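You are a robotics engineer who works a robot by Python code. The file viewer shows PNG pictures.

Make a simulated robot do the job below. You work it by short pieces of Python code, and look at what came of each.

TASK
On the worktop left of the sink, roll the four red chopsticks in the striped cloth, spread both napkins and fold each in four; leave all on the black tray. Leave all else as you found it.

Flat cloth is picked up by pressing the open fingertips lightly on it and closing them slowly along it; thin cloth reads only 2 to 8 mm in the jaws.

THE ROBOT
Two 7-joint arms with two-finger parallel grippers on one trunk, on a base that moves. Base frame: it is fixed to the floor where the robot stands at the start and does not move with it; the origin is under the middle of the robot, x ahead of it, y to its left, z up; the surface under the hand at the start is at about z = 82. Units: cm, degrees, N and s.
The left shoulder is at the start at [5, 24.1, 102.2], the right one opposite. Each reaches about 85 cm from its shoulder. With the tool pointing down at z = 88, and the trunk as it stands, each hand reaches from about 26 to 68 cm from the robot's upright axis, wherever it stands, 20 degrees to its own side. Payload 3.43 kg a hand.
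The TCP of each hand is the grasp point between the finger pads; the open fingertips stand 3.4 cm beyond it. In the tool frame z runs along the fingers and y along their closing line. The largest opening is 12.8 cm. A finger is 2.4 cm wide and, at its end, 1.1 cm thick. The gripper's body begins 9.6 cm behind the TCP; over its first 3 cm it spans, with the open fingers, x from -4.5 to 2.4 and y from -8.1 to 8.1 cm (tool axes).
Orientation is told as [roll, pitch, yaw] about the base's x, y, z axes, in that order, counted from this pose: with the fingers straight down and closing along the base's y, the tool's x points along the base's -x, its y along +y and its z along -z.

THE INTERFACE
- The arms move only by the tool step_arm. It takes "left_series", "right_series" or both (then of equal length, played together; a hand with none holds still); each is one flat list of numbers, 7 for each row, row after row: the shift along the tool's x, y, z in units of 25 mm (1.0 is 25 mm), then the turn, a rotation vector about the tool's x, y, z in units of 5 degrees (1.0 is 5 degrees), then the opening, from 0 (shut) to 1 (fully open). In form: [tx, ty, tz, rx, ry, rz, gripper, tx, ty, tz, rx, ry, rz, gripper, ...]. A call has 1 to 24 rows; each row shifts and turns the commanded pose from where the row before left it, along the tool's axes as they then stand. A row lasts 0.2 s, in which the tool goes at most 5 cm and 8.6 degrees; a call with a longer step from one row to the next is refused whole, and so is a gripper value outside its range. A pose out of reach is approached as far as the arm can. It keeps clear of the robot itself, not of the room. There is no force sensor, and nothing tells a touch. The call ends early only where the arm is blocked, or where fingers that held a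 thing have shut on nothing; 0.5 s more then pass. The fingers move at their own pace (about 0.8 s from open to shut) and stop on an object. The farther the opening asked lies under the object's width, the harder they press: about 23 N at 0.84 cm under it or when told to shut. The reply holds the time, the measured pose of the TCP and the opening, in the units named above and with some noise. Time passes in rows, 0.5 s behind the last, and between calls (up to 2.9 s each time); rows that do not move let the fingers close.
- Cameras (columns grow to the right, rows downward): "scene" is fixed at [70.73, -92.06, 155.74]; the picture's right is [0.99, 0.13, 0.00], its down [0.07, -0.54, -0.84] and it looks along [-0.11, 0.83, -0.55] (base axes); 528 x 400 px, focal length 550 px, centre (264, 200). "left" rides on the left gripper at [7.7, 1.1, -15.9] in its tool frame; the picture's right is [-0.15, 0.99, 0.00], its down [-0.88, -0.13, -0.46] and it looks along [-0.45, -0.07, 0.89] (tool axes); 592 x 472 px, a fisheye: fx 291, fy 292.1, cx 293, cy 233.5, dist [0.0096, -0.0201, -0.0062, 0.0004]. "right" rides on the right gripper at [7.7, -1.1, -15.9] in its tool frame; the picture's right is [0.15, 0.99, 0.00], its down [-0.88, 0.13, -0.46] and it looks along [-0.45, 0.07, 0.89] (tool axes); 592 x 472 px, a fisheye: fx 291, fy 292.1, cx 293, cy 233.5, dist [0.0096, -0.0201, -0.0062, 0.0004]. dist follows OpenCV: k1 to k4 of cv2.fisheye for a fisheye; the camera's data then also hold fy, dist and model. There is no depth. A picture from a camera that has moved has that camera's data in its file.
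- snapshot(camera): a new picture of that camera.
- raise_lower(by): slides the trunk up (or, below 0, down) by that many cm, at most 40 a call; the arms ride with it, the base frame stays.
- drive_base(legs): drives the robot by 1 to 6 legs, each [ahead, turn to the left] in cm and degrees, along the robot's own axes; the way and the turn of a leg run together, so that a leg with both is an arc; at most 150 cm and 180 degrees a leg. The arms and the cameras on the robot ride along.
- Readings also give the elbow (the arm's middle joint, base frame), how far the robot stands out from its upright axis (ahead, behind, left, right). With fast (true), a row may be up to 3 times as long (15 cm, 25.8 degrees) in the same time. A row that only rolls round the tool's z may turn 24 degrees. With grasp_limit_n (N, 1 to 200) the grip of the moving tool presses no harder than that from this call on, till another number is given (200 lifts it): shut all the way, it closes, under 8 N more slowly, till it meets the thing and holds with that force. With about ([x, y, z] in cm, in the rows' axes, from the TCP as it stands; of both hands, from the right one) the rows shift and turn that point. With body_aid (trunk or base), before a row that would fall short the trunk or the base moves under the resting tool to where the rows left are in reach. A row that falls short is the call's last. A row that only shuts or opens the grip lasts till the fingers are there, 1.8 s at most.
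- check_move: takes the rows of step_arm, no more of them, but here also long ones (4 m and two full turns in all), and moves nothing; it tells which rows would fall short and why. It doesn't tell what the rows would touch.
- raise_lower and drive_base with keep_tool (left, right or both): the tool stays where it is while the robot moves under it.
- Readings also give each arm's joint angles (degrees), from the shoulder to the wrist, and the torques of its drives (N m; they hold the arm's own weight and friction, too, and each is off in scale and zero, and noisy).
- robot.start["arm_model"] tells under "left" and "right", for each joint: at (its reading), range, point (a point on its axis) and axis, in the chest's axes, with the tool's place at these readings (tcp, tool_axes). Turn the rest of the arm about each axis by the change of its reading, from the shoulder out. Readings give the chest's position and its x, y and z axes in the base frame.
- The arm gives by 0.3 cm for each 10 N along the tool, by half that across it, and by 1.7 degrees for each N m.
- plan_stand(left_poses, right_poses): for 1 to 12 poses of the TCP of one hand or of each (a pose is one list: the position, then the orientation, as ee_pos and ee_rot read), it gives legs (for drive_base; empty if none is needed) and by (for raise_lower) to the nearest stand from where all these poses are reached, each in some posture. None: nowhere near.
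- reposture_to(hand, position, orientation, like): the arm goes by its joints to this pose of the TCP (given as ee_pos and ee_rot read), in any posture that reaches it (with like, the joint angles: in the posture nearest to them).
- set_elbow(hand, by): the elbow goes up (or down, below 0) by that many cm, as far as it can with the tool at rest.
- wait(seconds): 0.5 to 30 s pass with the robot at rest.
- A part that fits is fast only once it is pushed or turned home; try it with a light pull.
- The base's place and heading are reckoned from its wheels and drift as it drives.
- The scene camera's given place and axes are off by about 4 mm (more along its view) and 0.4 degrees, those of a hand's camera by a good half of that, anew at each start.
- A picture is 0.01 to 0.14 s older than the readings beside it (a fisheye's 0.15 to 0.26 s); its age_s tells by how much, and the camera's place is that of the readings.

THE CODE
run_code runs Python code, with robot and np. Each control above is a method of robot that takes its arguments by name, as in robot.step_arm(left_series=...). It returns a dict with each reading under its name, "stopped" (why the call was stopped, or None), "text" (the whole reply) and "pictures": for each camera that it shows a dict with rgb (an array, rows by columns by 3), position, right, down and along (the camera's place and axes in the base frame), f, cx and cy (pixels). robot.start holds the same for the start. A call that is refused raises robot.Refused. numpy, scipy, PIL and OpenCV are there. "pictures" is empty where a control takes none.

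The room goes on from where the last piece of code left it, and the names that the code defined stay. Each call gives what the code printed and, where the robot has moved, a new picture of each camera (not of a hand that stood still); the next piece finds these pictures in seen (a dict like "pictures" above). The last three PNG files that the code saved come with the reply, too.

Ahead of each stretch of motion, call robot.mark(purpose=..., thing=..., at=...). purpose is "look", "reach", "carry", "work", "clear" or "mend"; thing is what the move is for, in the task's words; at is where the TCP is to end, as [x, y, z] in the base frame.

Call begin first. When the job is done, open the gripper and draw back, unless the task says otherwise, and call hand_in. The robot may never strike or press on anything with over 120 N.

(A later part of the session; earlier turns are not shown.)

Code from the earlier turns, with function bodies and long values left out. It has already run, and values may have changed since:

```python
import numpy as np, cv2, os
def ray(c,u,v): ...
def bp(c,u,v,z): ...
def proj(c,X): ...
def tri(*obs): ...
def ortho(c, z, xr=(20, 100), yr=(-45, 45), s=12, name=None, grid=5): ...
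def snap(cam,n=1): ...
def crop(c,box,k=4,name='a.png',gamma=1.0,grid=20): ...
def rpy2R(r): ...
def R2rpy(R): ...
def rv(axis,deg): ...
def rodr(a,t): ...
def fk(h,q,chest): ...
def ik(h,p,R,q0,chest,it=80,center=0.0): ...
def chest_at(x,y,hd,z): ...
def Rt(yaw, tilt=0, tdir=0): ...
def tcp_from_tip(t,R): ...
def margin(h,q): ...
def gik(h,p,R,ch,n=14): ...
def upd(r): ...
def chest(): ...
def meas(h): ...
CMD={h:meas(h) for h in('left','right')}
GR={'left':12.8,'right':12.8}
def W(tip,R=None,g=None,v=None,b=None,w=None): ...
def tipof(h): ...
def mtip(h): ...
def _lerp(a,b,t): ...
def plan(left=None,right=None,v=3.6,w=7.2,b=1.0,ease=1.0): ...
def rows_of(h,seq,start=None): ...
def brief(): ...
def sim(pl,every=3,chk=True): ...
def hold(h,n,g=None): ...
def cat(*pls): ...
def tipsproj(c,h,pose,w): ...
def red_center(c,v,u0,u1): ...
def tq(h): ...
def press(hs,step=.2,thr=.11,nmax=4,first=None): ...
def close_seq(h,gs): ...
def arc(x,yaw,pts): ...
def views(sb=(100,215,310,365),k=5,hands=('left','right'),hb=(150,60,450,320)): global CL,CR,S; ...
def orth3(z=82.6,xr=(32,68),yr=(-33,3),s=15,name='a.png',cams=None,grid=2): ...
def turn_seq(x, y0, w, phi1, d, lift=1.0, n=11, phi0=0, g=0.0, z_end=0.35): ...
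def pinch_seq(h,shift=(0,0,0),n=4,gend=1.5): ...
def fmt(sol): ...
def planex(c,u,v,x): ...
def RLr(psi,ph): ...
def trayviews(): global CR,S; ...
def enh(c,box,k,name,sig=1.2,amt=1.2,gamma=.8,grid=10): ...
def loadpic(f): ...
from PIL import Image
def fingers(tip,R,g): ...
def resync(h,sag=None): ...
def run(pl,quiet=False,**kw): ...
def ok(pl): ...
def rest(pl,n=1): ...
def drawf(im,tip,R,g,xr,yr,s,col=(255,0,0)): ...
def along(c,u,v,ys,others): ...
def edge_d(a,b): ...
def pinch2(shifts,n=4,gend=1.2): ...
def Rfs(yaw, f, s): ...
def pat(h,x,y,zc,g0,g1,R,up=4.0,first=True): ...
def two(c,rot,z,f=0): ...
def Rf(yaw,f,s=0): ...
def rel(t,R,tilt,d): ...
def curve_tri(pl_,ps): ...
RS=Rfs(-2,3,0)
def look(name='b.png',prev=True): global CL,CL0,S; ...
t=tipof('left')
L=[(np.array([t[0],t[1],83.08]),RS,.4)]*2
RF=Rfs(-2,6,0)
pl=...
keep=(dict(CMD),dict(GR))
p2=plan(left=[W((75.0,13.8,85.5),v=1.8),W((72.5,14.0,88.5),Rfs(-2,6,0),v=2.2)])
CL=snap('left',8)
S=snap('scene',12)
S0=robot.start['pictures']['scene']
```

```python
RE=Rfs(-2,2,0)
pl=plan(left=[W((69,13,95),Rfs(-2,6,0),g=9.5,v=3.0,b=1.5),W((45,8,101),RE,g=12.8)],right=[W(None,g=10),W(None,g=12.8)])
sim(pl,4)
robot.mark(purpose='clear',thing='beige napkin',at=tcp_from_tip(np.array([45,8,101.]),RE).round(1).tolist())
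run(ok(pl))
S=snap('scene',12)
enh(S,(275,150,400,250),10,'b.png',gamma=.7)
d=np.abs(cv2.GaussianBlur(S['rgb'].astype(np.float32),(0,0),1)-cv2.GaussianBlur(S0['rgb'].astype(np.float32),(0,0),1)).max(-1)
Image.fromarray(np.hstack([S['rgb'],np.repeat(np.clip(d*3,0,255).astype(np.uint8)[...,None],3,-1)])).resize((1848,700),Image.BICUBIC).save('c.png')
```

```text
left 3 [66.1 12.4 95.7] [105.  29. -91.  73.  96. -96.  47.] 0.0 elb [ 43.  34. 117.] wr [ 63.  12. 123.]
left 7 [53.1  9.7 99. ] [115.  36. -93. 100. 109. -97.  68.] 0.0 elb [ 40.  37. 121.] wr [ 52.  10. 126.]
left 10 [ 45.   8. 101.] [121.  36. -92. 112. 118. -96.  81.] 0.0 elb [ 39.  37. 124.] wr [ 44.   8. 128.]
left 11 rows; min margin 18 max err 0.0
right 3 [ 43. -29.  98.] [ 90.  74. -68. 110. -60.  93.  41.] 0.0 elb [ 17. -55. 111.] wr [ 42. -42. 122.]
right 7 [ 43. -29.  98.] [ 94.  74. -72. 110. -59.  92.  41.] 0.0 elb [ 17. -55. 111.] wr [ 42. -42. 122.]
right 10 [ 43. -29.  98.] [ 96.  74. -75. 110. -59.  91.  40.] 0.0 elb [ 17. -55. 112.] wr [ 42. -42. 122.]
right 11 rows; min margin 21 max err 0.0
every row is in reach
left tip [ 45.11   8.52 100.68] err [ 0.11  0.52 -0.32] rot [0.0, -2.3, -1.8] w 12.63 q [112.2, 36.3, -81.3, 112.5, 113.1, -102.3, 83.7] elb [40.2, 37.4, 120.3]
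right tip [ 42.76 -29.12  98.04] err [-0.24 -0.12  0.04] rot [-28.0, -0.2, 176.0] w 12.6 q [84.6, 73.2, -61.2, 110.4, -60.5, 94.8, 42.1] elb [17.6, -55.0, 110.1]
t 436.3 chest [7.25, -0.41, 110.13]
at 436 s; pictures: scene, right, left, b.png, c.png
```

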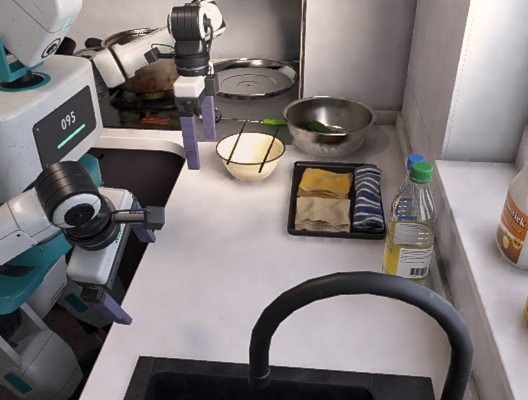

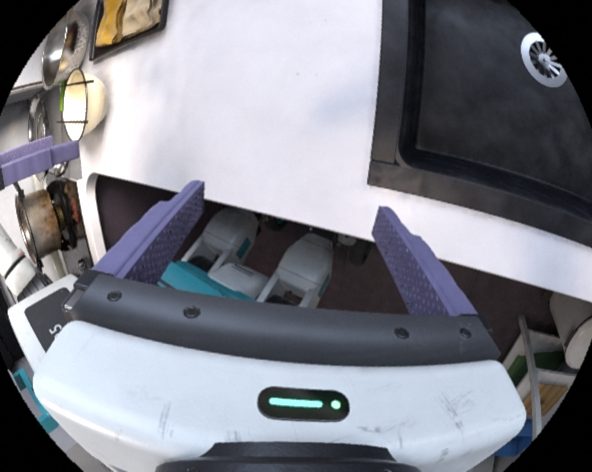

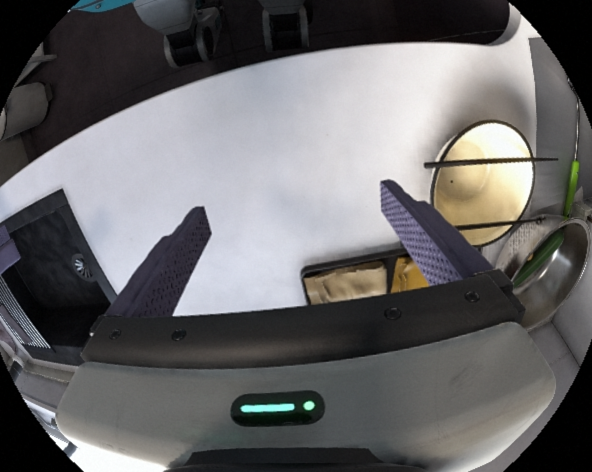

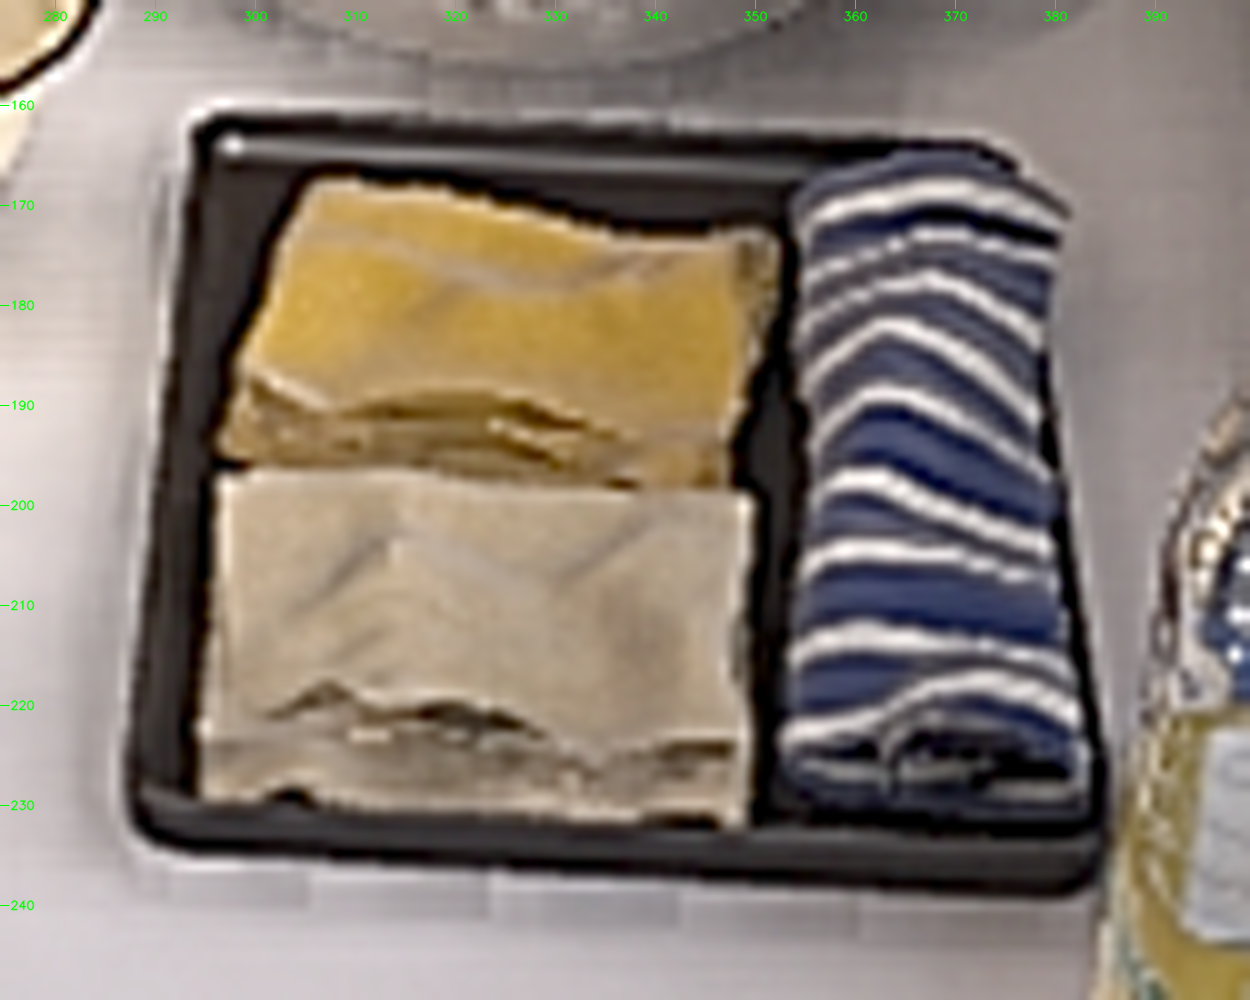

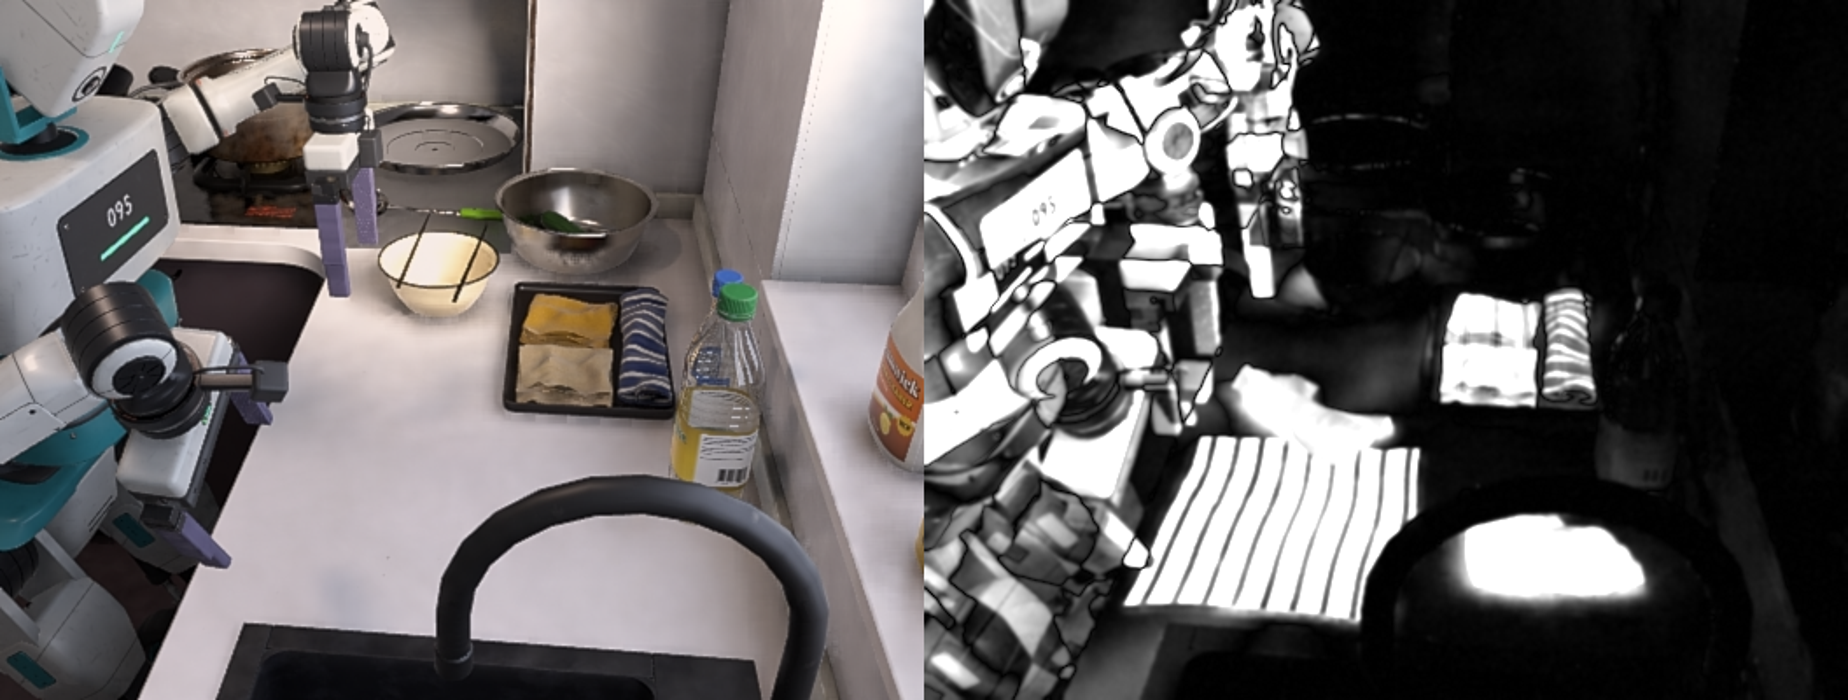

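Request:
hand_in()

```text
Handed in.
```

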